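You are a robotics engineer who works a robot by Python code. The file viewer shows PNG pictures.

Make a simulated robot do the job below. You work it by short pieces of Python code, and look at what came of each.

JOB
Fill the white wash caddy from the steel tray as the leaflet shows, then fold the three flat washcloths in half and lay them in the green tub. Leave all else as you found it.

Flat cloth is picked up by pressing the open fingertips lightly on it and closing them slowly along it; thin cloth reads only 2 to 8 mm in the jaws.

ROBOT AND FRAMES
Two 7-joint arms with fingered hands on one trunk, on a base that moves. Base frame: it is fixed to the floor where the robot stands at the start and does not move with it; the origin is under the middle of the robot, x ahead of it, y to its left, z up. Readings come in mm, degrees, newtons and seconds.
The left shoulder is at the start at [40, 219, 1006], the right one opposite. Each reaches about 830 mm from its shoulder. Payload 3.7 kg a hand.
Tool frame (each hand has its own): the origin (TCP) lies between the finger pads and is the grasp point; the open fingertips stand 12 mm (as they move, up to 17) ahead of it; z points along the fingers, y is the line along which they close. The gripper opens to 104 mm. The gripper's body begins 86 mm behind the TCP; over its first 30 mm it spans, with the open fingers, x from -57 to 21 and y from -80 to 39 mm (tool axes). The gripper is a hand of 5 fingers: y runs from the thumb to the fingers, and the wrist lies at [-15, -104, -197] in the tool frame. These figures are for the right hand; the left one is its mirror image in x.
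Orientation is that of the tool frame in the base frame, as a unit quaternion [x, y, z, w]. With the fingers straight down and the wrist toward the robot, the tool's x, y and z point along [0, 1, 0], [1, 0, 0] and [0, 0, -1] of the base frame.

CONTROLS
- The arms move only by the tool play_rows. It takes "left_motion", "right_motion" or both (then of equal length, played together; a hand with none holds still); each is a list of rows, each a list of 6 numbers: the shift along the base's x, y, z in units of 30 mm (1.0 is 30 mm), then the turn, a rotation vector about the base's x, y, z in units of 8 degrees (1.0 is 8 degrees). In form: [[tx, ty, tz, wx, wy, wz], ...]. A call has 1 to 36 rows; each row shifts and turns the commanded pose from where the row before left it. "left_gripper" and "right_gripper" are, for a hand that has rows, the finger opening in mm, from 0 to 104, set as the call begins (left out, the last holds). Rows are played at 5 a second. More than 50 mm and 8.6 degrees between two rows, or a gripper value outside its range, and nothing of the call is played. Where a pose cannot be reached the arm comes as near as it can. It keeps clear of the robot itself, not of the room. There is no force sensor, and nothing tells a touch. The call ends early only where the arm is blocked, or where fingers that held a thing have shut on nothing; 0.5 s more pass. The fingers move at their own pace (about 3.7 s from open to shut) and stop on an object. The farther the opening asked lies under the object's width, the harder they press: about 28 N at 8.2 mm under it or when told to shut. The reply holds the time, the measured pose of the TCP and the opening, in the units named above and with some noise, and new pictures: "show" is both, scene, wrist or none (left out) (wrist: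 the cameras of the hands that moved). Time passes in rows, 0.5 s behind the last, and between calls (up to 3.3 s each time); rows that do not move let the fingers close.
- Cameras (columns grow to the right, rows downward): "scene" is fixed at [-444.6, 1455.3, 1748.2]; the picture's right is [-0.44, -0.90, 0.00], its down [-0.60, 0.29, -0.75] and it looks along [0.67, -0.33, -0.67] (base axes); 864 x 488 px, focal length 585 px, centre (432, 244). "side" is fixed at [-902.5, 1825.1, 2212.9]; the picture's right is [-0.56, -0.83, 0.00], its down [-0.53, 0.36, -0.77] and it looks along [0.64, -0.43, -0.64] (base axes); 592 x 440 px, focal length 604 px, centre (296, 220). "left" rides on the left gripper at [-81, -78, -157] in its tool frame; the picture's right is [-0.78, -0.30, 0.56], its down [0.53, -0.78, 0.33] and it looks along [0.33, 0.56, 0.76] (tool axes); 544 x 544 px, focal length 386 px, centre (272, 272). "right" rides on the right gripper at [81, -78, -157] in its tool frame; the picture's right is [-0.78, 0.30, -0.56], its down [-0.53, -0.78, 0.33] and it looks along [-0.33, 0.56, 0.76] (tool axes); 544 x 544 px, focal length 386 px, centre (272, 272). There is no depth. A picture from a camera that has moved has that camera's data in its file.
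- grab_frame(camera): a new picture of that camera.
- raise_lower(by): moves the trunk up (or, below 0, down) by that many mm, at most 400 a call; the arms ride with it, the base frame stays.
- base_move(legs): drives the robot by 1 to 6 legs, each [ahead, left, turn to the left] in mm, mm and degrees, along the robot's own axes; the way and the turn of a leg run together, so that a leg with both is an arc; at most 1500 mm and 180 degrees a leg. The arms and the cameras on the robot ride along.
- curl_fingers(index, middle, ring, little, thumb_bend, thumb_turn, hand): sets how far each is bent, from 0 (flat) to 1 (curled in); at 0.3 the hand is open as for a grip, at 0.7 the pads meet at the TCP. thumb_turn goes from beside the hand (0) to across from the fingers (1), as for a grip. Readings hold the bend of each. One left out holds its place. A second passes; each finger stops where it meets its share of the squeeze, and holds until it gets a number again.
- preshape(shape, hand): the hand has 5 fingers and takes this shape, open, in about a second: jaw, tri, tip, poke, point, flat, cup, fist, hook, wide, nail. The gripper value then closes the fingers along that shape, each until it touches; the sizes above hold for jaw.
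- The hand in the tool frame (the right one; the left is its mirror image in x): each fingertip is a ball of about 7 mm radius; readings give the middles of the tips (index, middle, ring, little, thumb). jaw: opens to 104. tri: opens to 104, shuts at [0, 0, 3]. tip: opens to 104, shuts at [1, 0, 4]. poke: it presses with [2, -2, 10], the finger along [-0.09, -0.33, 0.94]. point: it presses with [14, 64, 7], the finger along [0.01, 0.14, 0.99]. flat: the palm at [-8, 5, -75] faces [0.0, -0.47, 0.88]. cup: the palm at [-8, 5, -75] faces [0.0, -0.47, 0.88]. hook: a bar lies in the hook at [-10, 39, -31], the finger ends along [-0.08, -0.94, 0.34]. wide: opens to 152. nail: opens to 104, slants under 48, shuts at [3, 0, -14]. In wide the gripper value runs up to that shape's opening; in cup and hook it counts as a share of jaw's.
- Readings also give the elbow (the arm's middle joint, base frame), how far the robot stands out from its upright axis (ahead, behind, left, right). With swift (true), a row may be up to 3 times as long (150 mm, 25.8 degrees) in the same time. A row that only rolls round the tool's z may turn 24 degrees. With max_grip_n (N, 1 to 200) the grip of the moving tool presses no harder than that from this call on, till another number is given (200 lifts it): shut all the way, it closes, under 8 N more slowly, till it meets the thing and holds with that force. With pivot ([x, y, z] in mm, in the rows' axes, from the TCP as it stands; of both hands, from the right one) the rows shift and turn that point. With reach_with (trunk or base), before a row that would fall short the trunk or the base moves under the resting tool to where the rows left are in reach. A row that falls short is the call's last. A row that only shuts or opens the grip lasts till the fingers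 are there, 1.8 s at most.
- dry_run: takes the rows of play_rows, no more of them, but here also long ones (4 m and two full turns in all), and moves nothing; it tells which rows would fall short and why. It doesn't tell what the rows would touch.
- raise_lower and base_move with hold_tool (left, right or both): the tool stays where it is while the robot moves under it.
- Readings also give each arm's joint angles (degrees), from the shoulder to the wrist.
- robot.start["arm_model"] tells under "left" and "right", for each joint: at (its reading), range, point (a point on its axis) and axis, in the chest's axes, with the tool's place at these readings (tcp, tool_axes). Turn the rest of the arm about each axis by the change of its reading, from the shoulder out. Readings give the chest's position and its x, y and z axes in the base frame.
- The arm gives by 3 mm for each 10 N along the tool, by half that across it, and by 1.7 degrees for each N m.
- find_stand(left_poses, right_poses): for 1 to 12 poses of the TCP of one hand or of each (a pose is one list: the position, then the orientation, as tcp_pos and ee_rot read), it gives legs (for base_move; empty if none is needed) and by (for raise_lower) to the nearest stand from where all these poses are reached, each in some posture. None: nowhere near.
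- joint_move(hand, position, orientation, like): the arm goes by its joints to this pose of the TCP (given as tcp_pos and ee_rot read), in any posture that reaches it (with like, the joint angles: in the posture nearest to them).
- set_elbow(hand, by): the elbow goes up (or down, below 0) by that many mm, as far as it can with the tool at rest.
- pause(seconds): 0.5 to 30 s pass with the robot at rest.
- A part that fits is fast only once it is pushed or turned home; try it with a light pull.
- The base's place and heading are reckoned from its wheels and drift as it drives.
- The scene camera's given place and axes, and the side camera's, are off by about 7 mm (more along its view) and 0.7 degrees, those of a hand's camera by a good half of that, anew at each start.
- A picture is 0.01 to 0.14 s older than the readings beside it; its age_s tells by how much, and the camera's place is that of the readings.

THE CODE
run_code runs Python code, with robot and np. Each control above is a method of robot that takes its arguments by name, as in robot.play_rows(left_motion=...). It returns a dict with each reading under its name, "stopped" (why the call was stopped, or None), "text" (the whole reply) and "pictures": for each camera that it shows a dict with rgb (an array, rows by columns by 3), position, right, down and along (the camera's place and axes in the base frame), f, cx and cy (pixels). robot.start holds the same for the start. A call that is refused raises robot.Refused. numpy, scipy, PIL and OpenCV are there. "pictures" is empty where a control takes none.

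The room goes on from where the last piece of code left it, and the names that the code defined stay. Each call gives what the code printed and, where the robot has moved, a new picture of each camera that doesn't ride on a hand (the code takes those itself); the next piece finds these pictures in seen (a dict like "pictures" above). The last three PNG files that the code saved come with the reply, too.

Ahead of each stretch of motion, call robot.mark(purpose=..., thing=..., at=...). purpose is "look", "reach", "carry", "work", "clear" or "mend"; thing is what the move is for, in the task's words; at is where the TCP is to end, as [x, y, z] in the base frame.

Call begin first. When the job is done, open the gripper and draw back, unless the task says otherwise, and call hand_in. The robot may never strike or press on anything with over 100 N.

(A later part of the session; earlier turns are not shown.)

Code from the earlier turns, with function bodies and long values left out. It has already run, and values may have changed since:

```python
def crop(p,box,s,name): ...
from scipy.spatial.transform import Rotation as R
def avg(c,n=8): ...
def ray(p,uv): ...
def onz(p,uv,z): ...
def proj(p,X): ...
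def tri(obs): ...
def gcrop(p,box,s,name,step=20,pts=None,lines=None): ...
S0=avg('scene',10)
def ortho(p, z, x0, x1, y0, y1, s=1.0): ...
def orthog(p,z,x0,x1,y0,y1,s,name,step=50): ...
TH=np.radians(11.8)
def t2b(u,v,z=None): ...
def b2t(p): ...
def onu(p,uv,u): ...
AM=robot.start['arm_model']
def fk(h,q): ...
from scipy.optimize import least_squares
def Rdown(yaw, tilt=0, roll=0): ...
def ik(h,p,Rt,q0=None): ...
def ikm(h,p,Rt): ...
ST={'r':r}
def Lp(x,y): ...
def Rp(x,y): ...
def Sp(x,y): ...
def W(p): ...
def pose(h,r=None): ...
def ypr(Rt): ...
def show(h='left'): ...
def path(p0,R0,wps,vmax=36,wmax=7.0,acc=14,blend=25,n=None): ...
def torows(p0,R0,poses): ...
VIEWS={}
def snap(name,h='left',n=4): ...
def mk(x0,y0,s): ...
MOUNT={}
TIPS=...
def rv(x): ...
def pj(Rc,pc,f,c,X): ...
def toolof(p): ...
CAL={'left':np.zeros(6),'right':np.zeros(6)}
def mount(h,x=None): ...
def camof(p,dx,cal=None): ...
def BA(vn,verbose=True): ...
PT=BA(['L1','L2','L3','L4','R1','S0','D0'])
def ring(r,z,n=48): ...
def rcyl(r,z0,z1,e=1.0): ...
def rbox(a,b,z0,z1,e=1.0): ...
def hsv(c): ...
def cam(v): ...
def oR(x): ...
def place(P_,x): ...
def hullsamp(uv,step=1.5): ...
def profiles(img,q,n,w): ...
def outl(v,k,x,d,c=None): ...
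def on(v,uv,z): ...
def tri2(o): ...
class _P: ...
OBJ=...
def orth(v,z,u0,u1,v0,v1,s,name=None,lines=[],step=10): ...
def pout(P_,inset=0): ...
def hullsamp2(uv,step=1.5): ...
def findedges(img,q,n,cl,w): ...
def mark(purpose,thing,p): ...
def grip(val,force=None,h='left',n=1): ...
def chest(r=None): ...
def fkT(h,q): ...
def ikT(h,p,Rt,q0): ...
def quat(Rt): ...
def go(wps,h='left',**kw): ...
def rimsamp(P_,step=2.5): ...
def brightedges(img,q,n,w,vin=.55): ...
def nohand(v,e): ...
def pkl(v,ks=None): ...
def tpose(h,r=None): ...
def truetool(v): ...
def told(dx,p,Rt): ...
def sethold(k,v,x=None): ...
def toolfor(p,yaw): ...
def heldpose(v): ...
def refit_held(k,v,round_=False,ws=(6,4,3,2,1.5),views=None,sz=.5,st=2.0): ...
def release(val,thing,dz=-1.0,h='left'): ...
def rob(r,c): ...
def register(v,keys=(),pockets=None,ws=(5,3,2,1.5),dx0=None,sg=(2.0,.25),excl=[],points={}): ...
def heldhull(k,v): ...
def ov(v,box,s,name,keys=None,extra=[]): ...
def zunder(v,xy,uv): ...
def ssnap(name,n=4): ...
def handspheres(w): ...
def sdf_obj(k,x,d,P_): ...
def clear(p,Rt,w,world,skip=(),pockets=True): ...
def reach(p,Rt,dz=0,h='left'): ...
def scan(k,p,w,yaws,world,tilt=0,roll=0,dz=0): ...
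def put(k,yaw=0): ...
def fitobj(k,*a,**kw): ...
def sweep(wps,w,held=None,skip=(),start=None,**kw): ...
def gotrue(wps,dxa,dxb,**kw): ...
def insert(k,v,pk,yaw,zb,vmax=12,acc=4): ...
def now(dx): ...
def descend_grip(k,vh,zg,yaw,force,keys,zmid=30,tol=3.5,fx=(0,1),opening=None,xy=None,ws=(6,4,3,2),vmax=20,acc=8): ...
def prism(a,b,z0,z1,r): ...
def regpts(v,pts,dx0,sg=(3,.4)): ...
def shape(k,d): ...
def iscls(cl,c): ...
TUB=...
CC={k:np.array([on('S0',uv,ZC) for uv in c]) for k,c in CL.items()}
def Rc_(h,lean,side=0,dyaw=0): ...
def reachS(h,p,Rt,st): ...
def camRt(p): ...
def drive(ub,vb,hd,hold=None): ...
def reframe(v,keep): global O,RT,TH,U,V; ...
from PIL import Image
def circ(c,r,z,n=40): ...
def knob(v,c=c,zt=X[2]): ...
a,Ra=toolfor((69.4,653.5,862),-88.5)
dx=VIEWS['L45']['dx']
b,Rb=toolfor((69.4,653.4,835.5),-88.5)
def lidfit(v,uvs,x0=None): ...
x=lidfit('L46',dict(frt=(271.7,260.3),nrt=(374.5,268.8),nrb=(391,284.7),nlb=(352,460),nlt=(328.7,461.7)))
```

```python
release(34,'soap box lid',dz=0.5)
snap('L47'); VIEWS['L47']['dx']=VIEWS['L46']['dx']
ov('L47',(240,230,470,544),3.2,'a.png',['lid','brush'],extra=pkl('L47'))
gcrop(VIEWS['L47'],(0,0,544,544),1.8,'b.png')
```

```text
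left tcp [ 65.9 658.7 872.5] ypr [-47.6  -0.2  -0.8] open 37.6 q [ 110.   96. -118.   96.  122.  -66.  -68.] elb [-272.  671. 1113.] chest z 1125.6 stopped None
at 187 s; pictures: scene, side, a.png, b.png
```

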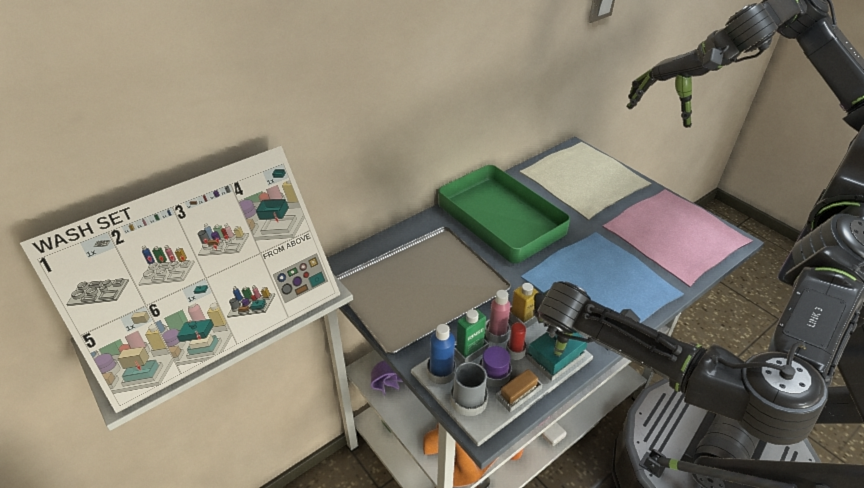

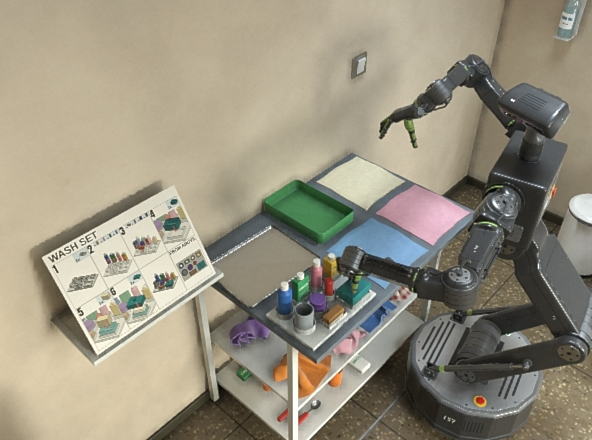

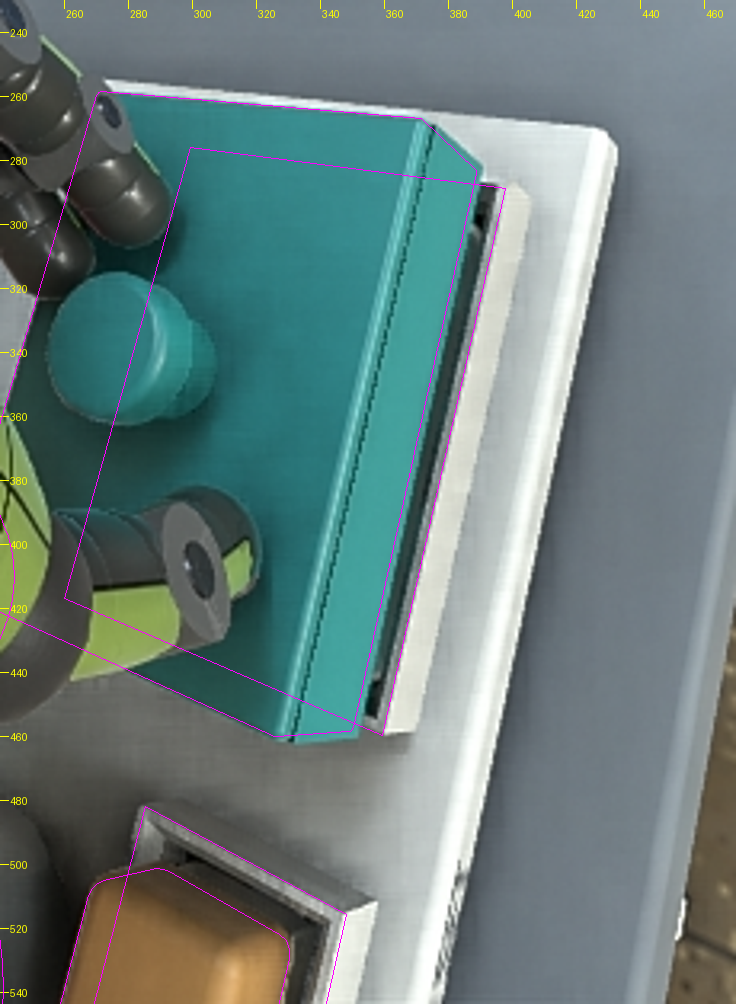

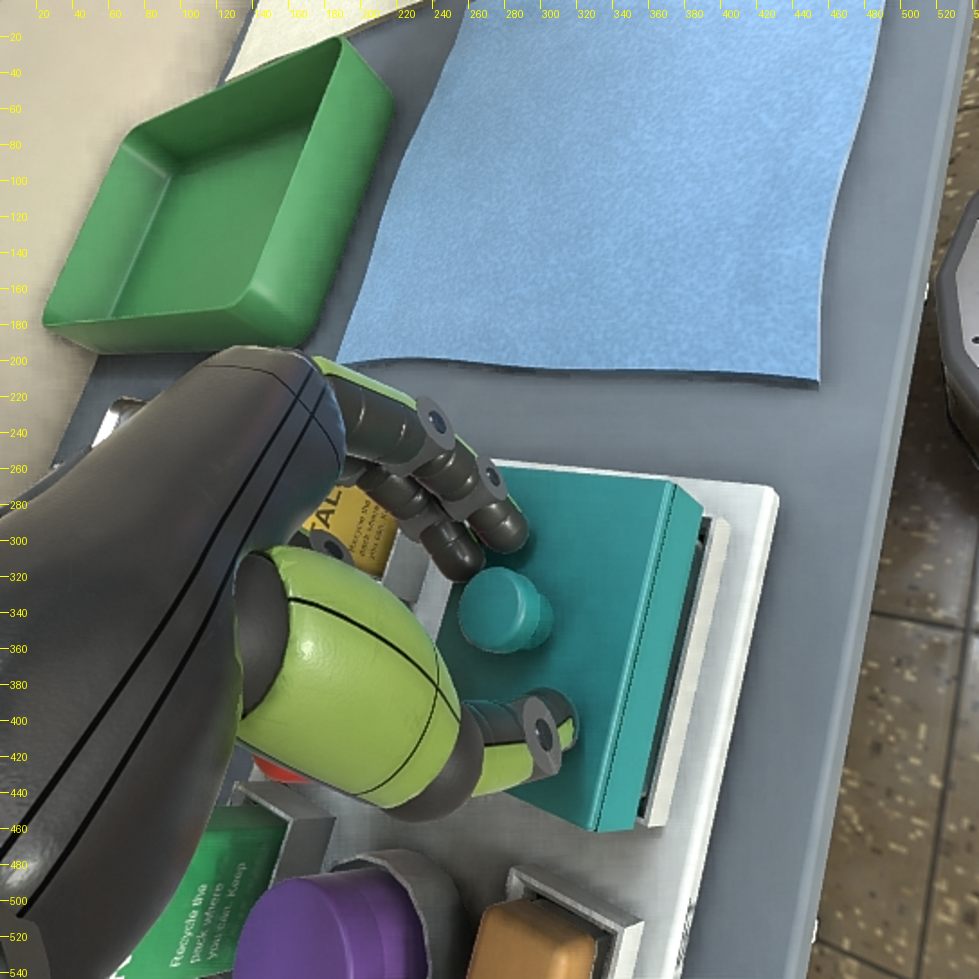

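```python
print(CAL); print(TIPS); print(MOUNT)
snap('R2','right'); VIEWS['R2']['dx']=np.zeros(6)
def clo(v): return [pj(*cam(v),np.vstack([c,c[:1]])) for c in CC.values() if ((c-cam(v)[1])@cam(v)[0])[:,2].min()>40]
def tipsT(v):
    p=VIEWS[v]; pt,Rt=truetool(v); return np.array(p['r'][p['h']+'_fingertips'])@Rt.T+pt
def tipc(v,idx=(0,1,2,3,4),r=7.2):
    c=cam(v); out=[]
    for X in tipsT(v)[list(idx)]:
        q=pj(*c,X); d=(X-c[1])@c[0][:,2]; t=np.linspace(0,2*np.pi,24); out.append(q+c[2]*r/d*np.stack([np.cos(t),np.sin(t)],-1))
    return out
gcrop(VIEWS['R2'],(0,0,544,544),1.9,'a.png',lines=clo('R2')+tipc('R2')+outl('R2','tub',*TUB))
gcrop(VIEWS['L47'],(220,260,340,440),5,'b.png',lines=tipc('L47',(0,1,4)))
```

```text
{'left': array([ 1.8889659 ,  1.17498567,  1.42476729,  0.07084673,  0.19958724, -0.0645061 ]), 'right': array([-0.0857124 ,  1.08610036, -1.44006358,  0.01731344,  0.04287288,  0.13660161])}
[('left', [-8.0, 42.2, 4.4], (270.8, 266.8), 0.8), ('left', [9.0, 43.1, 4.3], (246.9, 284.6), 0.8), ('left', [-0.1, -42.9, 3.1], (312.5, 431.7), 1.5)]
{'left': (array([[-0.77658946,  0.53411648,  0.33410836],
       [-0.29561022, -0.77724791,  0.55542802],
       [ 0.55634828,  0.3325737 ,  0.76149283]]), array([ -80.99672646,  -77.98863781, -157.23371991])), 'right': (array([[-0.7749413 , -0.53634642, -0.33436281],
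       [ 0.29677707, -0.77586977,  0.55673106],
       [-0.55802271,  0.33220268,  0.76042885]]), array([  81.17844589,  -77.25529945, -157.25895405]))}
at 187 s; pictures: a.png, b.png
```

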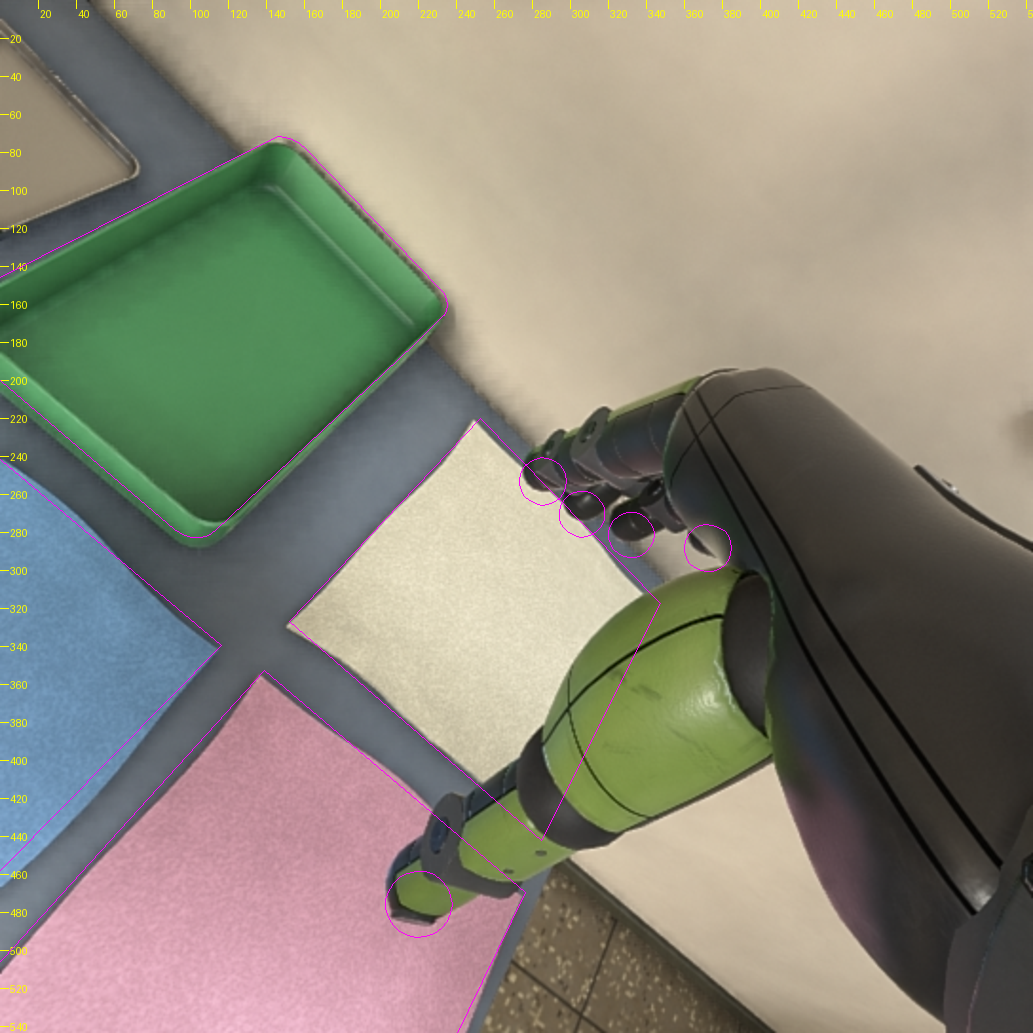

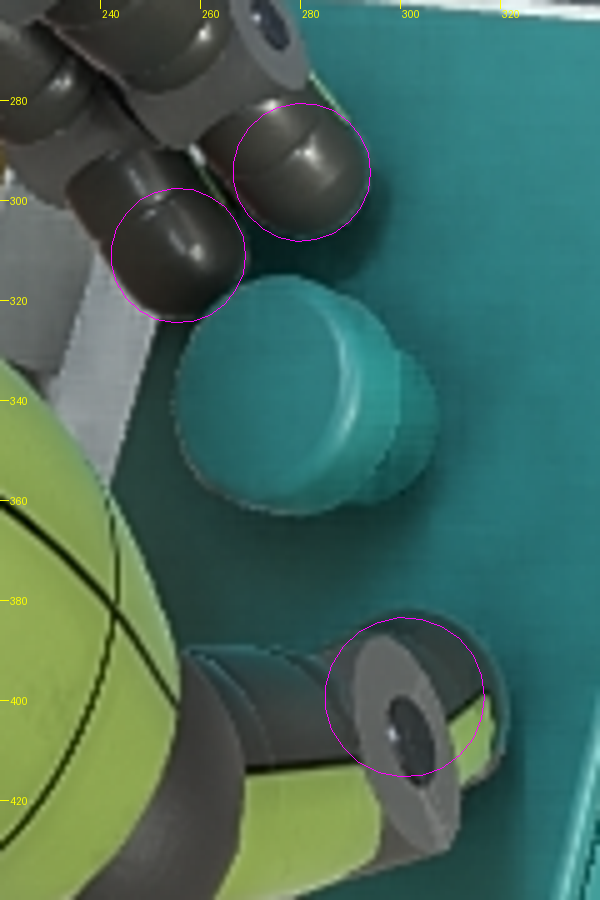

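```python
A_=VIEWS['R2']['rgb']; Bm=VIEWS['L1']['rgb'][:,::-1]
gcrop(VIEWS['R2'],(260,200,420,320),6,'a.png',lines=tipc('R2'))
VIEWS['L1'].setdefault('dx',np.zeros(6))
gcrop(np.ascontiguousarray(Bm),(260,200,420,320),6,'b.png',lines=[np.c_[544-q[:,0],q[:,1]] for q in tipc('L1')])
im=Image.new('RGB',(1200,700)); im.paste(gcrop(A_,(190,280,430,510),2.5,None),(0,0)); im.paste(gcrop(np.ascontiguousarray(Bm),(190,280,430,510),2.5,None),(600,0)); im.save('c.png')
```

```text
at 187 s; pictures: a.png, b.png, c.png
```

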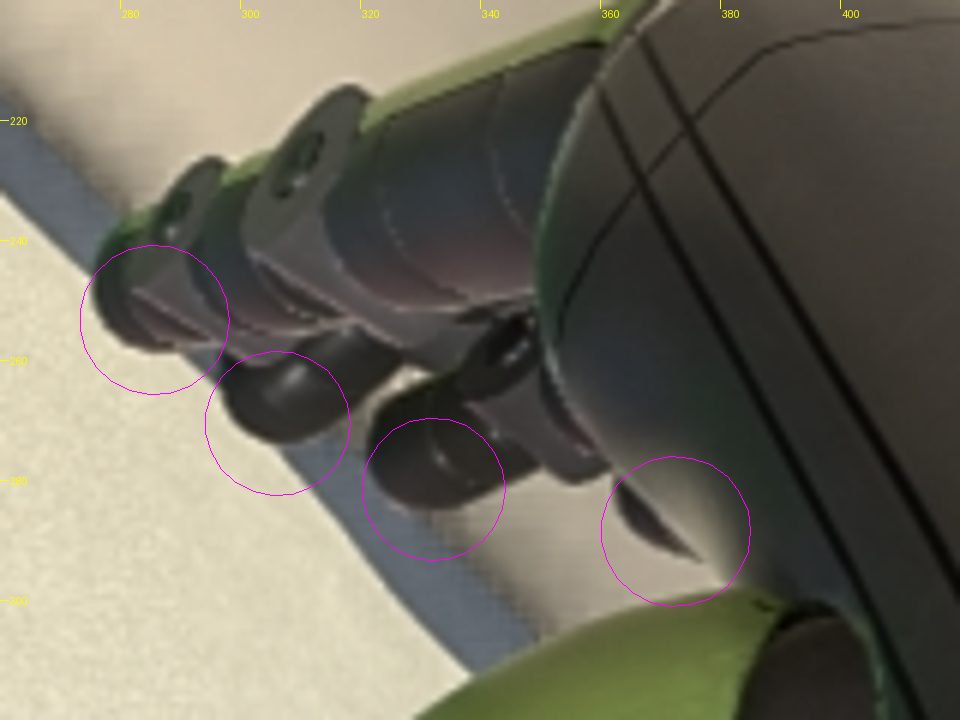

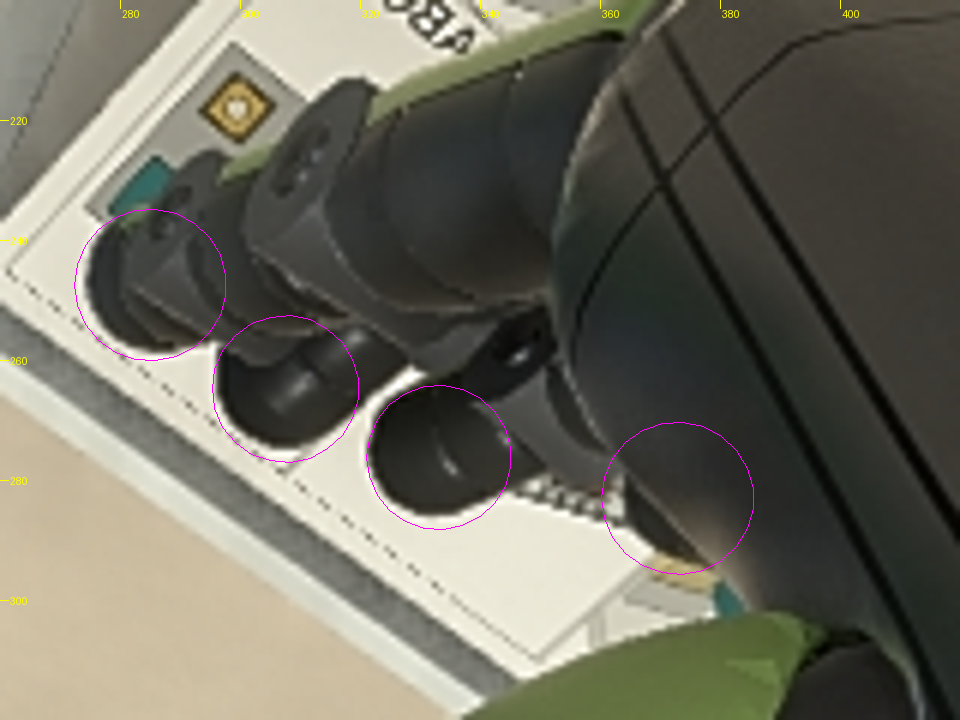

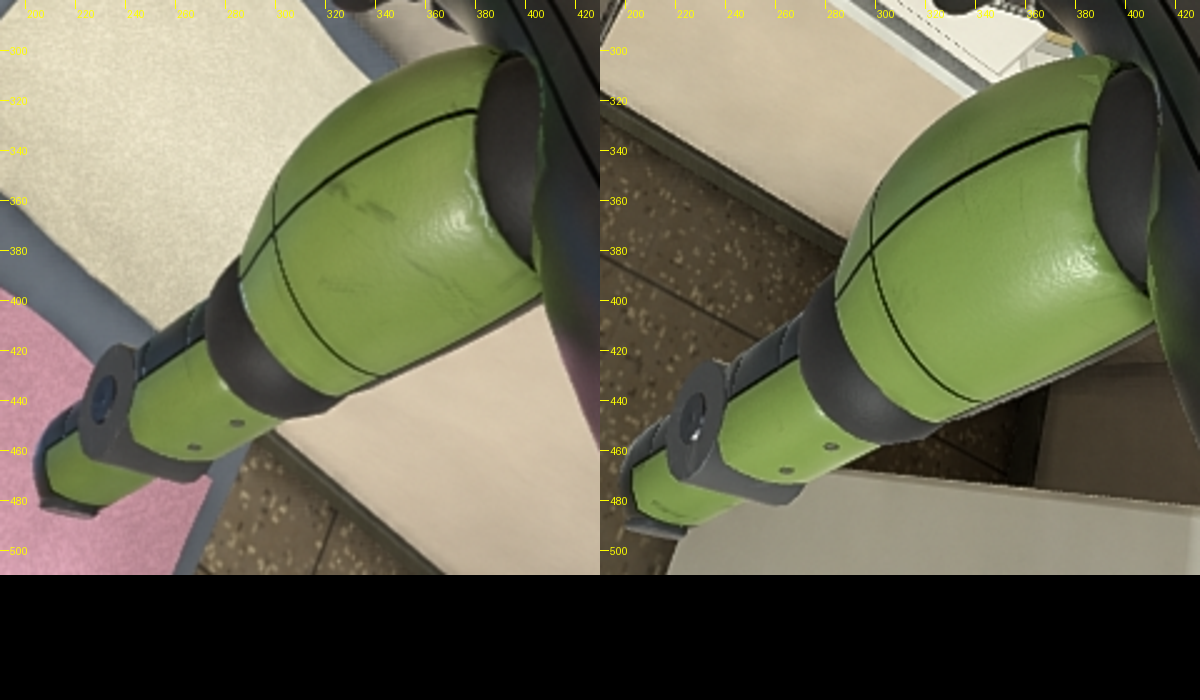

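```python
cor=[((285,247.5),(285.7,248.3),226),((307.2,263.8),(307.6,263.4),233),((332.3,275.2),(332,274.3),235),((310,226),(309.5,227),192),((370.7,230),(366.7,230),115),
((298.8,378.8),(299.6,373.2),118),((227.2,448),(231.2,439.2),142),((282.4,458.4),(284.8,449.2),128),((385.2,330.8),(380.8,324.8),100),((199.6,489),(205.6,480.5),160)]
RmL,pmL=mount('left'); f_=VIEWS['R2']['f']; print(f_,VIEWS['R2']['cx'],VIEWS['L1']['f'])
XS=[(pmL+RmL@np.array([(544-a[0]-272)/f_,(a[1]-272)/f_,1])*d)*[-1,1,1] for a,b,d in cor]
def f(x):
    Rm,pm=mount('right',x); return np.r_[((pj(Rm,pm,f_,(272,272),np.array(XS))-np.array([c[1] for c in cor]))/.6).ravel(),x[:3]/3,x[3:]/.35]
s=least_squares(f,np.zeros(6)); print(s.x.round(2),(s.fun[:-6]*.6).round(1)); CAL['right']=s.x
gcrop(VIEWS['R2'],(90,200,290,500),3.4,'a.png',lines=clo('R2')+tipc('R2'))
print({k:np.round(v,1) for k,v in PT.items() if k[:2] in('cr','pk','bl')})
```

```text
385.5 272.0 385.5
[-0.14 -3.56 -3.03 -0.02  0.27  0.37] [ 0.  -0.5 -0.1  0.1  0.   0.2  0.3 -0.2  0.2  0.3  0.1 -1.   0.4  0.9 -0.2 -0.4 -0.2  0.4 -0.5  0.2]
{'bluecap': array([315.9, 732.2, 933. ]), 'bl4': array([275.8, 547.6, 806.4]), 'bl1': array([276.8, 299.9, 807.1]), 'cr3': array([319.4, 275.2, 805.3]), 'cr4': array([574.4, 270.8, 806.4]), 'pk4': array([282. , 267.8, 806.4])}
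at 187 s; pictures: a.png
```

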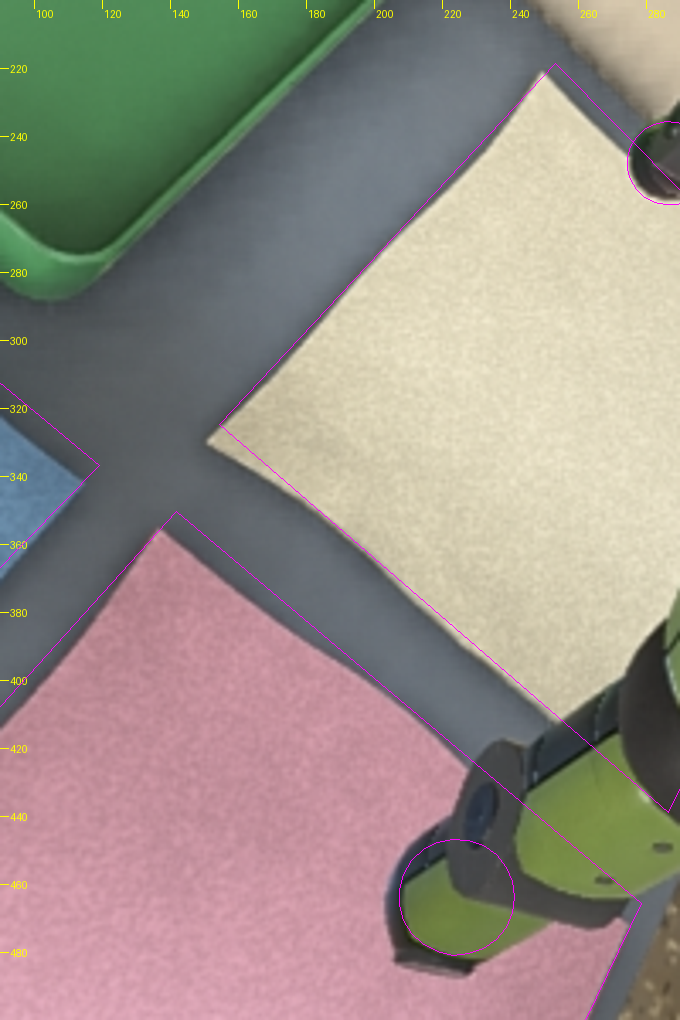

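```python
regpts('R2',[(PT['cr4'],(249.3,220.5)),(PT['cr3'],(150.3,329.5)),(PT['bl1'],(114.5,341.8)),(PT['pk4'],(136.5,355)),(CC['pink'][0],(274,470))],np.zeros(6),sg=(5,.3))
print(ST['r']['robot x, y, heading'], b2t(ST['r']['robot x, y, heading'][:2]), ST['r']['robot x, y, heading'][2]-np.degrees(TH))
Bst=(-186,140,12.8,1126); Ast=(-190,415,13,1126)
for nm,c,st in [('pink',(156,144),Bst),('cream',(445,148),Bst),('blue',(149,424),Ast),('tub',(455,470),Ast),('tubB',(455,470),Bst)]:
    for z in (817,950):
        print(nm,z,'L',reachS('left',(c[0]-85,c[1],z),Rc_('left',10),st),'R',reachS('right',(c[0]+85,c[1],z),Rc_('right',27),st))
print(AM['left']['range'],AM['right']['range'])
```

```text
regpts [ 6.8  -0.11  3.83 -0.11 -0.15 -0.27] [ 0.4  0.6  0.7 -0.1 -1.  -0.3 -0.1  0.2  0.2 -0.3]
[-69.4, 386.0, 24.5] [-185.99842663  139.79346583] 12.776554220758154
pink 817 L (array([ 56.,  26., -83., 130.,  54., -64.,  -7.]), 0.0, 14, array([ 14., 535., 963.])) R (array([  16.,   26.,  -29.,  127., -143.,   79.,  140.]), 0.0, 17, array([  25., -173.,  853.]))
pink 950 L (array([ 86.,  25., -82., 135.,  78., -61.,   6.]), 0.0, 9, array([  67.,  539., 1111.])) R (array([  46.,   35.,  -37.,  132., -125.,   88.,  162.]), 0.0, 10, array([ 137., -190.,  952.]))
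cream 817 L (array([ 69.,   2., -73.,  56.,  90., -62., -62.]), 0.0, 25, array([  98.,  418., 1020.])) R (array([ 72.,  23., -76.,  46., -82.,  44., 104.]), 0.0, 44, array([ 205., -106., 1039.]))
cream 950 L (array([ 84.,   3., -73.,  61.,  98., -69., -53.]), 0.0, 26, array([ 113.,  431., 1097.])) R (array([ 86.,  27., -79.,  53., -81.,  54., 115.]), 0.0, 50, array([ 214., -124., 1108.]))
blue 817 L (array([ 55.,  27., -83., 131.,  54., -64.,  -7.]), 0.0, 13, array([  5., 815., 963.])) R (array([  16.,   25.,  -29.,  127., -145.,   79.,  140.]), 0.0, 17, array([ 20., 107., 851.]))
blue 950 L (array([ 86.,  26., -82., 136.,  79., -61.,   6.]), 0.0, 8, array([  59.,  819., 1111.])) R (array([  46.,   34.,  -37.,  133., -126.,   89.,  163.]), 0.0, 9, array([135.,  91., 950.]))
tub 817 L (array([ 69.,   5., -70.,  52.,  92., -65., -69.]), 0.0, 28, array([  90.,  709., 1020.])) R (array([ 74.,  11., -76.,  29., -79.,  45.,  97.]), 0.0, 27, array([ 205.,  236., 1046.]))
tub 950 L (array([ 83.,   7., -71.,  57., 100., -73., -60.]), 0.0, 30, array([ 103.,  724., 1095.])) R (array([ 87.,  16., -79.,  40., -80.,  54., 111.]), 0.0, 38, array([ 216.,  210., 1113.]))
tubB 817 L (array([  71.,   22.,  -58.,   32.,   99.,  -84., -103.]), 0.0, 30, array([  63.,  523., 1038.])) R (array([ 76., -21., -84.,   8., -82.,  30., 110.]), 98.0, 2, array([ 147.,  124., 1061.]))
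tubB 950 L (array([ 84.,  26., -67.,  40., 108., -90., -92.]), 0.0, 25, array([  61.,  547., 1107.])) R (array([ 88., -21., -80.,   8., -84.,  40., 115.]), 84.6, 2, array([ 152.,  128., 1121.]))
[[-66.0, 170.0], [-23.0, 147.0], [-147.0, 147.0], [2.0, 144.0], [-164.0, 164.0], [-115.0, 115.0], [-172.0, 172.0]] [[-66.0, 170.0], [-23.0, 147.0], [-147.0, 147.0], [2.0, 144.0], [-164.0, 164.0], [-115.0, 115.0], [-172.0, 172.0]]
at 187 s; pictures: none, as the robot has not moved
```

```python
def ikz(h,p,Rt,st,ze,q0):
    ub,vb,hd,zc=st; Rz=rv([0,0,-hd]); pc=Rz@(np.array(p,float)-[ub,vb,zc]); Rc=Rz@Rt
    rg=np.array(AM[h]['range'])
    def f(q):
        a,b,P_=fk(h,q); return np.r_[a-pc,R.from_matrix(b@Rc.T).as_rotvec()*300,(P_[3][2]+zc-ze)*.3]
    s=least_squares(f,np.clip(q0,rg[:,0]+.1,rg[:,1]-.1),bounds=(rg[:,0],rg[:,1])); q=s.x
    return q.round(0),round(float(np.linalg.norm(s.fun)),1),round(float(np.min(np.minimum(q-rg[:,0],rg[:,1]-q)))),(Rz.T@fk(h,q)[2][3]+[ub,vb,zc]).round(0)
print('shoulders',[ (fkT(h,ST['r'][h+'_joint angles'])[2][1]).round(0) for h in('left','right')])
for ln in (10,18,27):
    for ze in (950,1050,1150):
        print('R pink lean',ln,ze,ikz('right',(241,144,817),Rc_('right',ln),Bst,ze,np.array([70,30,-70,120,-100,70,100.])))
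for ln in (10,18,27):
    print('R tub lean',ln,reachS('right',(540,470,822),Rc_('right',ln),Ast),reachS('right',(540,470,822),Rc_('right',ln),(-185,430,22,1126)))
for ln in (0,10,18):
    for ze in (980,1050,1150):
        print('L pink lean',ln,ze,ikz('left',(71,144,817),Rc_('left',ln),Bst,ze,np.array([80,30,-80,120,80,-60,-20.])))
```

```text
shoulders [array([-194.,  363., 1126.]), array([-100.,  -65., 1126.])]
R pink lean 10 950 (array([  41.,   42.,  -52.,  117., -117.,   67.,  158.]), 0.0, 14, array([ 113., -226.,  950.]))
R pink lean 10 1050 (array([  70.,   50.,  -88.,  117., -111.,   46.,  168.]), 0.0, 4, array([ 154., -244., 1050.]))
R pink lean 10 1150 (array([  95.,   46., -119.,  115., -102.,   28.,  172.]), 9.4, 0, array([ 177., -225., 1138.]))
R pink lean 18 950 (array([  40.,   44.,  -55.,  122., -127.,   63.,  160.]), 0.0, 12, array([ 107., -234.,  950.]))
R pink lean 18 1050 (array([  65.,   51.,  -84.,  121., -124.,   48.,  172.]), 6.0, 0, array([ 145., -250., 1035.]))
R pink lean 18 1150 (array([  83.,   51., -104.,  119., -116.,   36.,  172.]), 26.8, 0, array([ 161., -247., 1093.]))
R pink lean 27 950 (array([  39.,   46.,  -59.,  127., -140.,   60.,  164.]), 0.0, 8, array([ 100., -242.,  950.]))
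R pink lean 27 1050 (array([  55.,   51.,  -77.,  126., -137.,   51.,  172.]), 15.8, 0, array([ 128., -255., 1006.]))
R pink lean 27 1150 (array([  67.,   53.,  -88.,  124., -131.,   44.,  172.]), 40.2, 0, array([ 140., -260., 1045.]))
R tub lean 10 (array([ 79.,   2., -66.,   8., -79.,  61.,  93.]), 32.4, 6, array([ 202.,  286., 1072.])) (array([ 77.,  18., -72.,  18., -72.,  63.,  97.]), 0.0, 16, array([ 244.,  279., 1063.]))
R tub lean 18 (array([ 78.,   2., -68.,   8., -78.,  56.,  89.]), 11.9, 6, array([ 200.,  289., 1068.])) (array([ 74.,  29., -75.,  42., -78.,  52., 107.]), 0.0, 40, array([ 242.,  218., 1050.]))
R tub lean 27 (array([ 75.,  12., -76.,  30., -79.,  45.,  98.]), 0.0, 28, array([ 205.,  233., 1048.])) (array([ 71.,  35., -76.,  56., -87.,  42., 114.]), 0.0, 54, array([ 236.,  185., 1041.]))
L pink lean 0 980 (array([ 60.,  26., -84., 124.,  69., -62.,  -9.]), 0.0, 20, array([ 27., 534., 980.]))
L pink lean 0 1050 (array([  75.,   25., -100.,  124.,   72.,  -47.,   -3.]), 0.0, 20, array([  57.,  538., 1050.]))
L pink lean 0 1150 (array([  96.,   18., -120.,  124.,   73.,  -26.,    8.]), 0.0, 20, array([  85.,  509., 1150.]))
L pink lean 10 980 (array([ 60.,  27., -87., 130.,  54., -61.,  -4.]), 0.0, 14, array([ 23., 539., 980.]))
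L pink lean 10 1050 (array([  76.,   25., -103.,  130.,   54.,  -48.,    7.]), 0.0, 14, array([  56.,  540., 1050.]))
L pink lean 10 1150 (array([  96.,   18., -122.,  130.,   44.,  -31.,   30.]), 0.0, 14, array([  86.,  506., 1150.]))
L pink lean 18 980 (array([ 60.,  27., -91., 135.,  42., -61.,   0.]), 0.0, 9, array([ 21., 540., 980.]))
L pink lean 18 1050 (array([  76.,   25., -106.,  135.,   39.,  -51.,   15.]), 0.0, 9, array([  57.,  537., 1050.]))
L pink lean 18 1150 (array([  96.,   16., -125.,  135.,   26.,  -38.,   42.]), 0.0, 9, array([  91.,  497., 1150.]))
at 187 s; pictures: none, as the robot has not moved
```

```python
for h in('left','right'):
    print(h,AM[h]['at']); print(np.round(AM[h]['axis'],2).tolist()); print(np.round(AM[h]['point']).tolist()); print(AM[h]['tcp'],np.round(AM[h]['tool_axes'],2).tolist())
p0,R0=tpose('right'); print(p0,ypr(R0))
for yw in (30,60,90,120): 
    print(yw); go([((241,144,950),Rdown(yw))],h='right',dry=True)
q=np.array(ST['r']['right_joint angles'],float)
for d in (0,30,-30):
    q2=q.copy(); q2[6]+=d; print(d,ypr(fkT('right',q2)[1]).round(1))
```

```text
left [11.19, 97.36, 35.39, 111.04, 99.54, -96.62, 25.58]
[[0.0, -1.0, -0.0], [0.98, -0.0, 0.19], [0.02, -0.99, -0.13], [0.73, 0.11, -0.68], [-0.65, 0.43, -0.63], [-0.34, -0.9, -0.26], [-0.6, -0.0, 0.8]]
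[[40.0, 149.0, 1.0], [40.0, 217.0, 1.0], [37.0, 312.0, 13.0], [45.0, 530.0, 56.0], [111.0, 508.0, 122.0], [240.0, 423.0, 247.0], [273.0, 424.0, 203.0]]
[344.2, 409.2, 49.7] [[-0.01, 1.0, 0.0], [1.0, 0.01, -0.0], [-0.0, 0.0, -1.0]]
right [120.98, 14.51, -83.27, 101.67, -94.55, 95.85, -93.67]
[[0.0, -1.0, -0.0], [0.52, 0.0, -0.86], [0.83, -0.25, 0.5], [-0.54, -0.12, 0.84], [-0.02, 0.99, 0.12], [-0.8, 0.06, -0.6], [0.6, 0.01, -0.8]]
[[40.0, -153.0, 0.0], [40.0, -221.0, 0.0], [118.0, -245.0, 48.0], [306.0, -282.0, 163.0], [321.0, -190.0, 185.0], [317.0, 8.0, 210.0], [350.0, 8.0, 166.0]]
[421.4, 24.5, 12.8] [[-0.01, 1.0, 0.01], [1.0, 0.01, -0.0], [-0.0, 0.01, -1.0]]
[ 220.456534    258.97823779 1136.97779597] [12.85831897 -0.19121999  0.07511747]
30
every row is in reach
right fingertips at the last pose, as now bent (base frame): [[387.0, 519.0, 948.0], [399.0, 507.0, 947.0], [410.0, 494.0, 951.0], [419.0, 482.0, 970.0], [304.0, 436.0, 949.0]]
60
every row is in reach
right fingertips at the last pose, as now bent (base frame): [[360.0, 533.0, 948.0], [376.0, 528.0, 947.0], [392.0, 523.0, 951.0], [406.0, 516.0, 970.0], [329.0, 420.0, 949.0]]
90
right hand would fall short: row 11, 12, 13 (row 11: joint 7 at its end (1 is at the shoulder); short by 16.0 mm and 6.0 degrees; another posture of the arm reaches the last pose; with reach_with the robot looks for a place from which the rows are in reach)
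right fingertips at the last pose, as now bent (base frame): [[329.0, 531.0, 948.0], [346.0, 536.0, 947.0], [362.0, 539.0, 951.0], [378.0, 540.0, 970.0], [359.0, 418.0, 949.0]]
120
right hand would fall short: row 11, 12, 13, 14, 15, 16, 17 (row 11: joint 7 at its end (1 is at the shoulder); short by 10.0 mm and 5.0 degrees; another posture of the arm reaches the last pose; with reach_with the robot looks for a place from which the rows are in reach)
right fingertips at the last pose, as now bent (base frame): [[304.0, 515.0, 948.0], [316.0, 527.0, 947.0], [328.0, 538.0, 951.0], [341.0, 547.0, 970.0], [386.0, 431.0, 949.0]]
0 [13.  -0.2  0.1]
30 [-10.6  -3.9  17.5]
-30 [ 36.6  -3.9 -17.4]
at 187 s; pictures: scene, side
```

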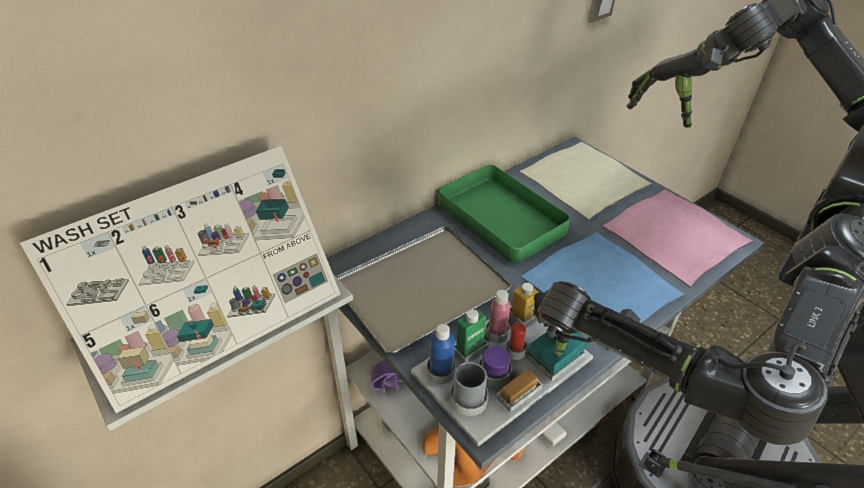

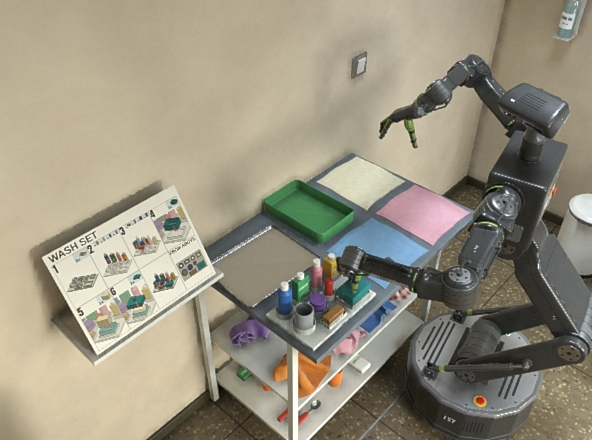

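```python
qR=np.array([70,30,-70,110,80,-60,-20.])
for ln in (10,18,27):
    for ze in (980,1050,1130):
        print('R pink lean',ln,ze,ikz('right',(241,144,817),Rc_('right',ln),Bst,ze,qR))
for st in [(-185,415,13,1126),(-185,425,20,1126),(-185,430,26,1126)]:
  print(st)
  for ln in (12,18,24):
    print(' R tub lean',ln,ikz('right',(540,470,822),Rc_('right',ln),st,1060,qR),'high',ikz('right',(540,330,965),Rc_('right',ln),st,1120,qR)[1:3],'blue',ikz('right',(234,424,817),Rc_('right',ln),st,1050,qR)[:3])
  for ln in (0,10):
    ql=np.array([80,30,-80,120,80,-60,-20.])
    print(' L tub lean',ln,ikz('left',(370,470,822),Rc_('left',ln),st,1060,ql),'high',ikz('left',(370,330,965),Rc_('left',ln),st,1120,ql)[1:3],'blue',ikz('left',(64,424,817),Rc_('left',ln),st,1050,ql)[:3],ikz('left',(64,424,965),Rc_('left',ln),st,1120,ql)[1:3])
```

```text
R pink lean 10 980 (array([ 49.,  46., -62., 117.,  65., -60., -19.]), 0.0, 27, array([ 127., -236.,  980.]))
R pink lean 10 1050 (array([ 70.,  50., -88., 117.,  69., -46., -12.]), 0.0, 27, array([ 154., -244., 1050.]))
R pink lean 10 1130 (array([  93.,   46., -117.,  117.,   71.,  -30.,   -2.]), 0.0, 27, array([ 177., -226., 1130.]))
R pink lean 18 980 (array([ 48.,  47., -65., 122.,  54., -58., -15.]), 0.0, 22, array([ 122., -243.,  980.]))
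R pink lean 18 1050 (array([ 70.,  51., -90., 122.,  54., -45.,  -3.]), 0.0, 22, array([ 151., -248., 1050.]))
R pink lean 18 1130 (array([  93.,   46., -119.,  122.,   49.,  -31.,   14.]), 0.0, 22, array([ 176., -227., 1130.]))
R pink lean 27 980 (array([ 47.,  49., -69., 127.,  40., -56., -10.]), 0.0, 17, array([ 117., -249.,  980.]))
R pink lean 27 1050 (array([ 70.,  51., -95., 127.,  36., -46.,   6.]), 0.0, 17, array([ 151., -249., 1050.]))
R pink lean 27 1130 (array([  94.,   45., -123.,  127.,   26.,  -37.,   30.]), 0.0, 17, array([ 178., -223., 1130.]))
(-185, 415, 13, 1126)
 R tub lean 12 (array([ 75.,  -1.,  -3.,   9.,  38., -65., -89.]), 23.4, 7, array([ 205.,  287., 1066.])) high (1.6, 14) blue (array([ 70.,  50., -89., 119.,  63., -46.,  -7.]), 0.0, 25)
 R tub lean 18 (array([ 75.,  -2.,  -2.,  10.,  37., -61., -92.]), 8.0, 8, array([ 204.,  289., 1063.])) high (0.0, 35) blue (array([ 70.,  50., -91., 123.,  52., -46.,  -0.]), 0.0, 21)
 R tub lean 24 (array([ 78.,  10., -85.,  26., 112., -46., -83.]), 0.0, 24, array([ 212.,  242., 1060.])) high (0.0, 47) blue (array([ 70.,  50., -94., 126.,  40., -47.,   6.]), 0.0, 18)
 L tub lean 0 (array([ 77.,  -2., -85.,  35., 114., -70., -74.]), 0.0, 21, array([ 113.,  676., 1060.])) high (7.0, 0) blue (array([  75.,   26., -100.,  126.,   71.,  -47.,   -2.]), 0.0, 18) (0.0, 14)
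 L tub lean 10 (array([ 78.,   7., -89.,  55., 110., -56., -69.]), 0.0, 30, array([ 102.,  725., 1060.])) high (0.0, 9) blue (array([  76.,   26., -103.,  132.,   52.,  -49.,    8.]), 0.0, 12) (0.0, 8)
(-185, 425, 20, 1126)
 R tub lean 12 (array([ 75.,  10., -35.,  12.,  71., -66., -86.]), 0.0, 10, array([ 232.,  293., 1060.])) high (0.0, 38) blue (array([ 63.,  61., -83., 126.,  61., -46.,  -5.]), 0.0, 18)
 R tub lean 18 (array([ 77.,  24., -82.,  36., 110., -50., -76.]), 0.0, 34, array([ 239.,  227., 1060.])) high (0.0, 47) blue (array([ 63.,  61., -85., 129.,  49., -46.,   1.]), 0.0, 15)
 R tub lean 24 (array([ 76.,  29., -86.,  48., 106., -42., -71.]), 0.0, 46, array([ 237.,  199., 1060.])) high (0.0, 55) blue (array([ 63.,  61., -89., 132.,  37., -47.,   7.]), 0.0, 12)
 L tub lean 0 (array([ 74., -23., -36.,  11.,  66., -79., -86.]), 7.5, 0, array([  88.,  612., 1064.])) high (37.2, 0) blue (array([  76.,   17., -100.,  120.,   76.,  -47.,   -7.]), 0.0, 24) (0.0, 20)
 L tub lean 10 (array([ 77.,  -7., -88.,  40., 112., -60., -77.]), 0.0, 16, array([  85.,  692., 1060.])) high (14.3, 0) blue (array([  76.,   18., -103.,  126.,   58.,  -48.,    3.]), 0.0, 18) (0.0, 13)
(-185, 430, 26, 1126)
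 R tub lean 12 (array([ 75.,  33., -79.,  39., 110., -56., -73.]), 0.0, 37, array([ 258.,  228., 1060.])) high (0.0, 41) blue (array([ 50.,  70., -71., 131.,  58., -46.,  -4.]), 0.0, 13)
 R tub lean 18 (array([ 75.,  38., -82.,  50., 107., -48., -69.]), 0.0, 48, array([ 255.,  201., 1060.])) high (0.0, 49) blue (array([ 50.,  70., -74., 134.,  47., -47.,   2.]), 0.0, 10)
 R tub lean 24 (array([ 74.,  41., -84.,  59., 101., -40., -65.]), 0.0, 57, array([ 251.,  181., 1060.])) high (0.0, 56) blue (array([ 51.,  70., -78., 137.,  34., -48.,   8.]), 0.0, 7)
 L tub lean 0 (array([ 77., -23., -85.,  18., 114., -72., -83.]), 27.2, 0, array([  68.,  637., 1067.])) high (65.2, 0) blue (array([  76.,   11., -100.,  115.,   80.,  -48.,  -13.]), 0.0, 29) (0.0, 25)
 L tub lean 10 (array([ 76., -23., -77.,  19., 104., -67., -87.]), 0.5, 0, array([  66.,  636., 1060.])) high (43.0, 0) blue (array([  77.,   12., -103.,  122.,   62.,  -47.,   -3.]), 0.0, 22) (0.0, 18)
at 187 s; pictures: none, as the robot has not moved
```

```python
LL,LR=12,26
RL,RR_=Rc_('left',LL),Rc_('right',LR)
dxL=VIEWS['L47']['dx']; dxR=np.array([5,0,2,0,0,0.]); now(dxL)
wps=[((70,654,915),None),((66,610,955),Rc_('left',4,0,32)),((66,500,965),Rc_('left',8,0,18))]
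sweep(wps,38,skip=['lid','box','soap'])
mark('clear','soap box lid',wps[-1][0])
gotrue(wps,dxL,dxL)
snap('L48')
mark('reach','pink washcloth',(241,144,817))
ST['r']=robot.preshape(shape='tip',hand='right'); ST['r']=robot.preshape(shape='tip',hand='left')
print(ST['r']['left_fingertips'],ST['r']['right_fingertips'])
```

```text
sweep hand ('red', 36.3, array([ 70., 654., 878.])) load ('', 99, None)
left tcp [ 61.1 503.9 960.4] ypr [-71.6   0.7   7.9] open 34.8 q [ 112.   94. -104.  125.  120.  -70.  -59.] elb [-266.  672. 1120.] chest z 1125.6 stopped None
[[-0.8, 55.3, 2.7], [8.9, -3.5, -44.0], [24.4, -6.4, -55.1], [37.1, -8.5, -60.9], [0.7, -58.4, 1.6]] [[0.1, 58.3, 2.2], [-9.0, -2.7, -47.2], [-24.9, -7.0, -55.0], [-35.8, -9.2, -61.9], [0.9, -60.6, 2.5]]
at 191 s; pictures: scene, side
```

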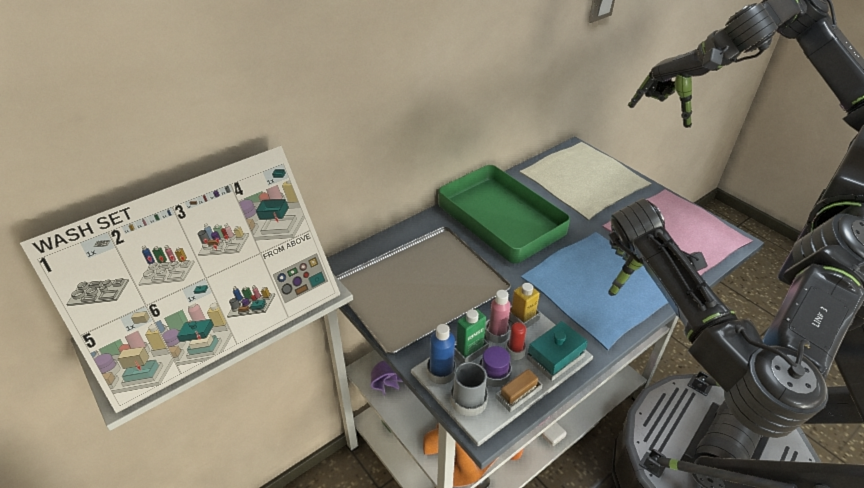

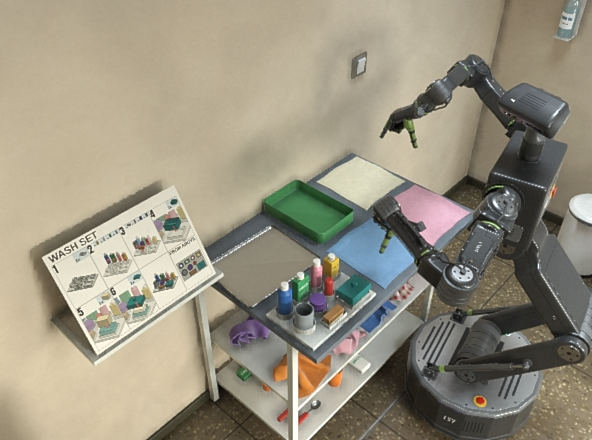

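```python
q0=np.array(ST['r']['right_joint angles'],float)
tg=np.array([243,140,960.])
for ze in (1100,1180,1240):
    q1,e,m,el=ikz('right',tg,RR_,Bst,ze,np.array([90,40,-90,125,50,-55,0.])); print(ze,q1,e,m,el)
    for t in np.linspace(0,1,7):
        a,b,P_=fkT('right',q0+(q1-q0)*t); lin=tpose('right')[0]*(1-t)+tg*t
        print('   ',a.round(0),'off',np.linalg.norm(a-lin).round(0))
ssnap('S10'); VIEWS['S10']['cT']=S0['cT']
gcrop(VIEWS['S10'],(400,270,620,450),4.5,'a.png')
```

```text
1100 [ 82.  52. -77. 132.  66. -61.  -3.] 0.0 12 [ 157. -254. 1100.]
    [ 221.  257. 1138.] off 2.0
    [ 107.  308. 1121.] off 137.0
    [  50.  334. 1200.] off 244.0
    [ 109.  337. 1275.] off 292.0
    [ 228.  311. 1246.] off 263.0
    [ 293.  246. 1110.] off 158.0
    [239. 143. 960.] off 5.0
1180 [ 106.   52. -105.  132.   67.  -46.    5.] 0.0 12 [ 152. -255. 1180.]
    [ 221.  257. 1138.] off 2.0
    [ 122.  292. 1107.] off 116.0
    [  63.  321. 1154.] off 209.0
    [  99.  338. 1211.] off 251.0
    [ 200.  320. 1195.] off 228.0
    [ 271.  252. 1087.] off 138.0
    [237. 141. 954.] off 8.0
1240 [ 123.   47. -124.  132.   66.  -35.   13.] 0.0 12 [ 142. -240. 1240.]
    [ 221.  257. 1138.] off 2.0
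    [ 130.  283. 1098.] off 105.0
    [  70.  309. 1122.] off 187.0
    [  91.  332. 1163.] off 225.0
    [ 178.  321. 1153.] off 204.0
    [ 252.  253. 1069.] off 123.0
    [238. 140. 956.] off 6.0
at 195 s; pictures: a.png
```

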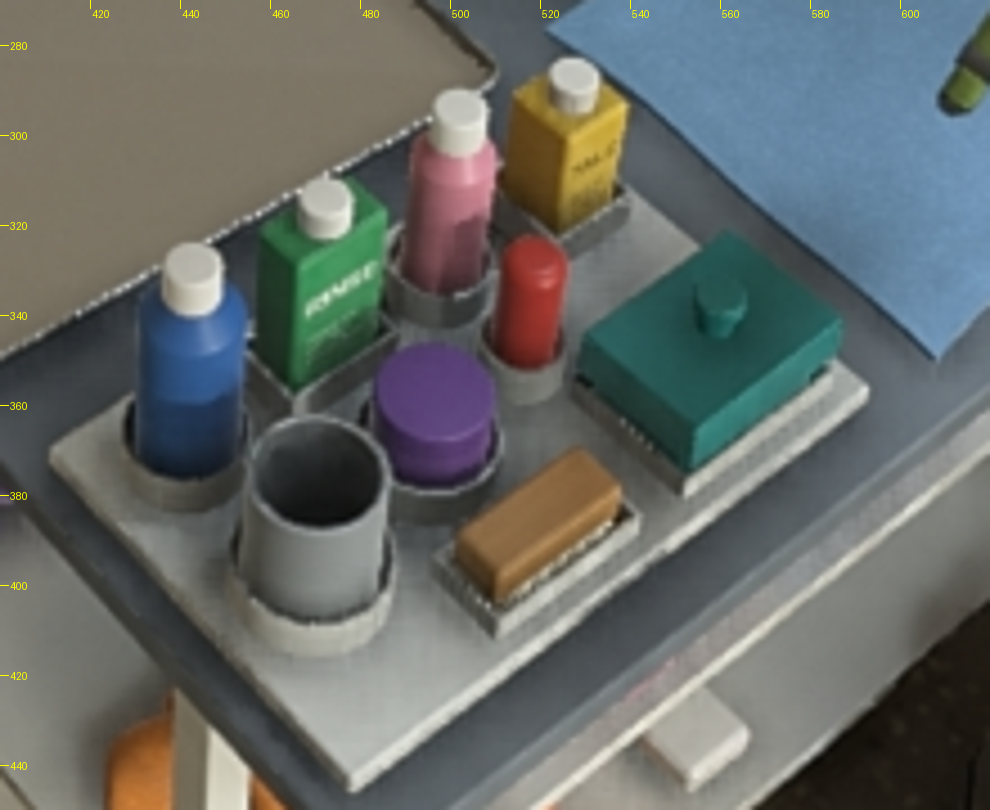

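```python
try:
    r=robot.joint_move(hand='right',position=[float(x) for x in W(tg)],orientation=quat(RR_),like=[106,50,-110,130,55,-46,10]); ST['r']=r; show('right'); show('left'); print(r['time_s'])
except robot.Refused as e: print('refused',e)
```

```text
right tcp [243.3 140.1 960.2] ypr [ 90.2   0.2 -25.9] open 104.1 q [ 105.   53. -102.  131.   68.  -47.    3.] elb [ 149. -257. 1174.] chest z 1125.6 stopped None
left tcp [ 61.3 503.9 960.7] ypr [-71.6   0.7   7.9] open 96.8 q [ 112.   94. -104.  125.  120.  -70.  -59.] elb [-266.  672. 1120.] chest z 1125.6 stopped None
201.9
at 202 s; pictures: scene, side
```

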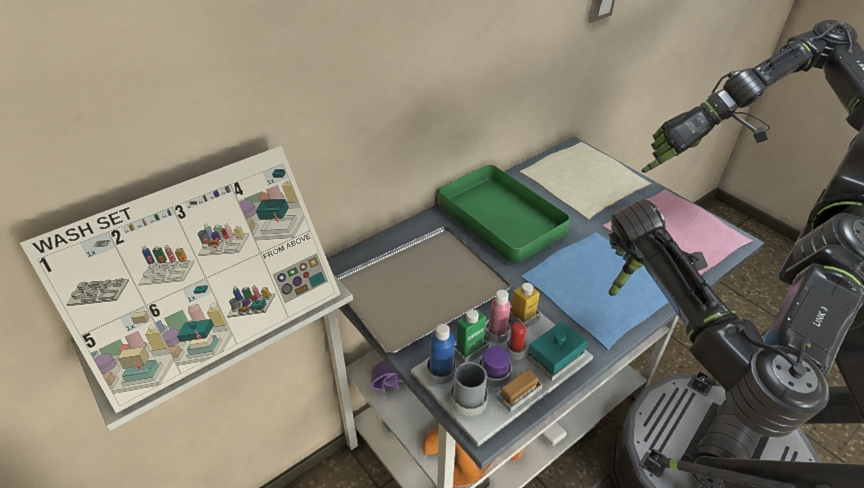

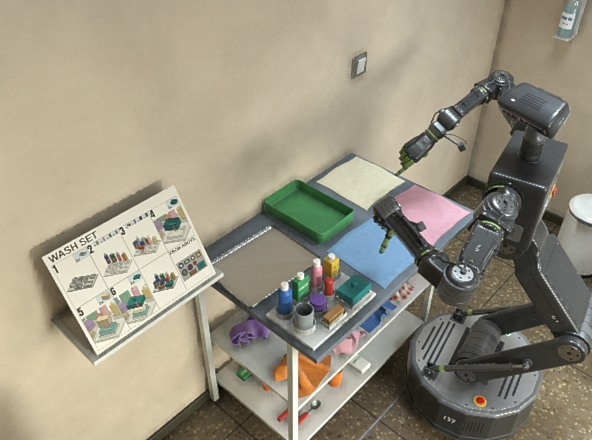

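```python
snap('R3','right'); VIEWS['R3']['dx']=np.array([5,0,2,0,0,0.]); snap('L49'); VIEWS['L49']['dx']=dxL.copy()
gcrop(VIEWS['R3'],(0,0,544,544),1.9,'a.png',lines=clo('R3')+tipc('R3',(0,4))+outl('R3','tub',*TUB))
gcrop(VIEWS['L49'],(0,0,544,544),1.9,'b.png',lines=clo('L49')+tipc('L49',(0,4))+outl('L49','tub',*TUB))
```

```text
at 208 s; pictures: a.png, b.png
```

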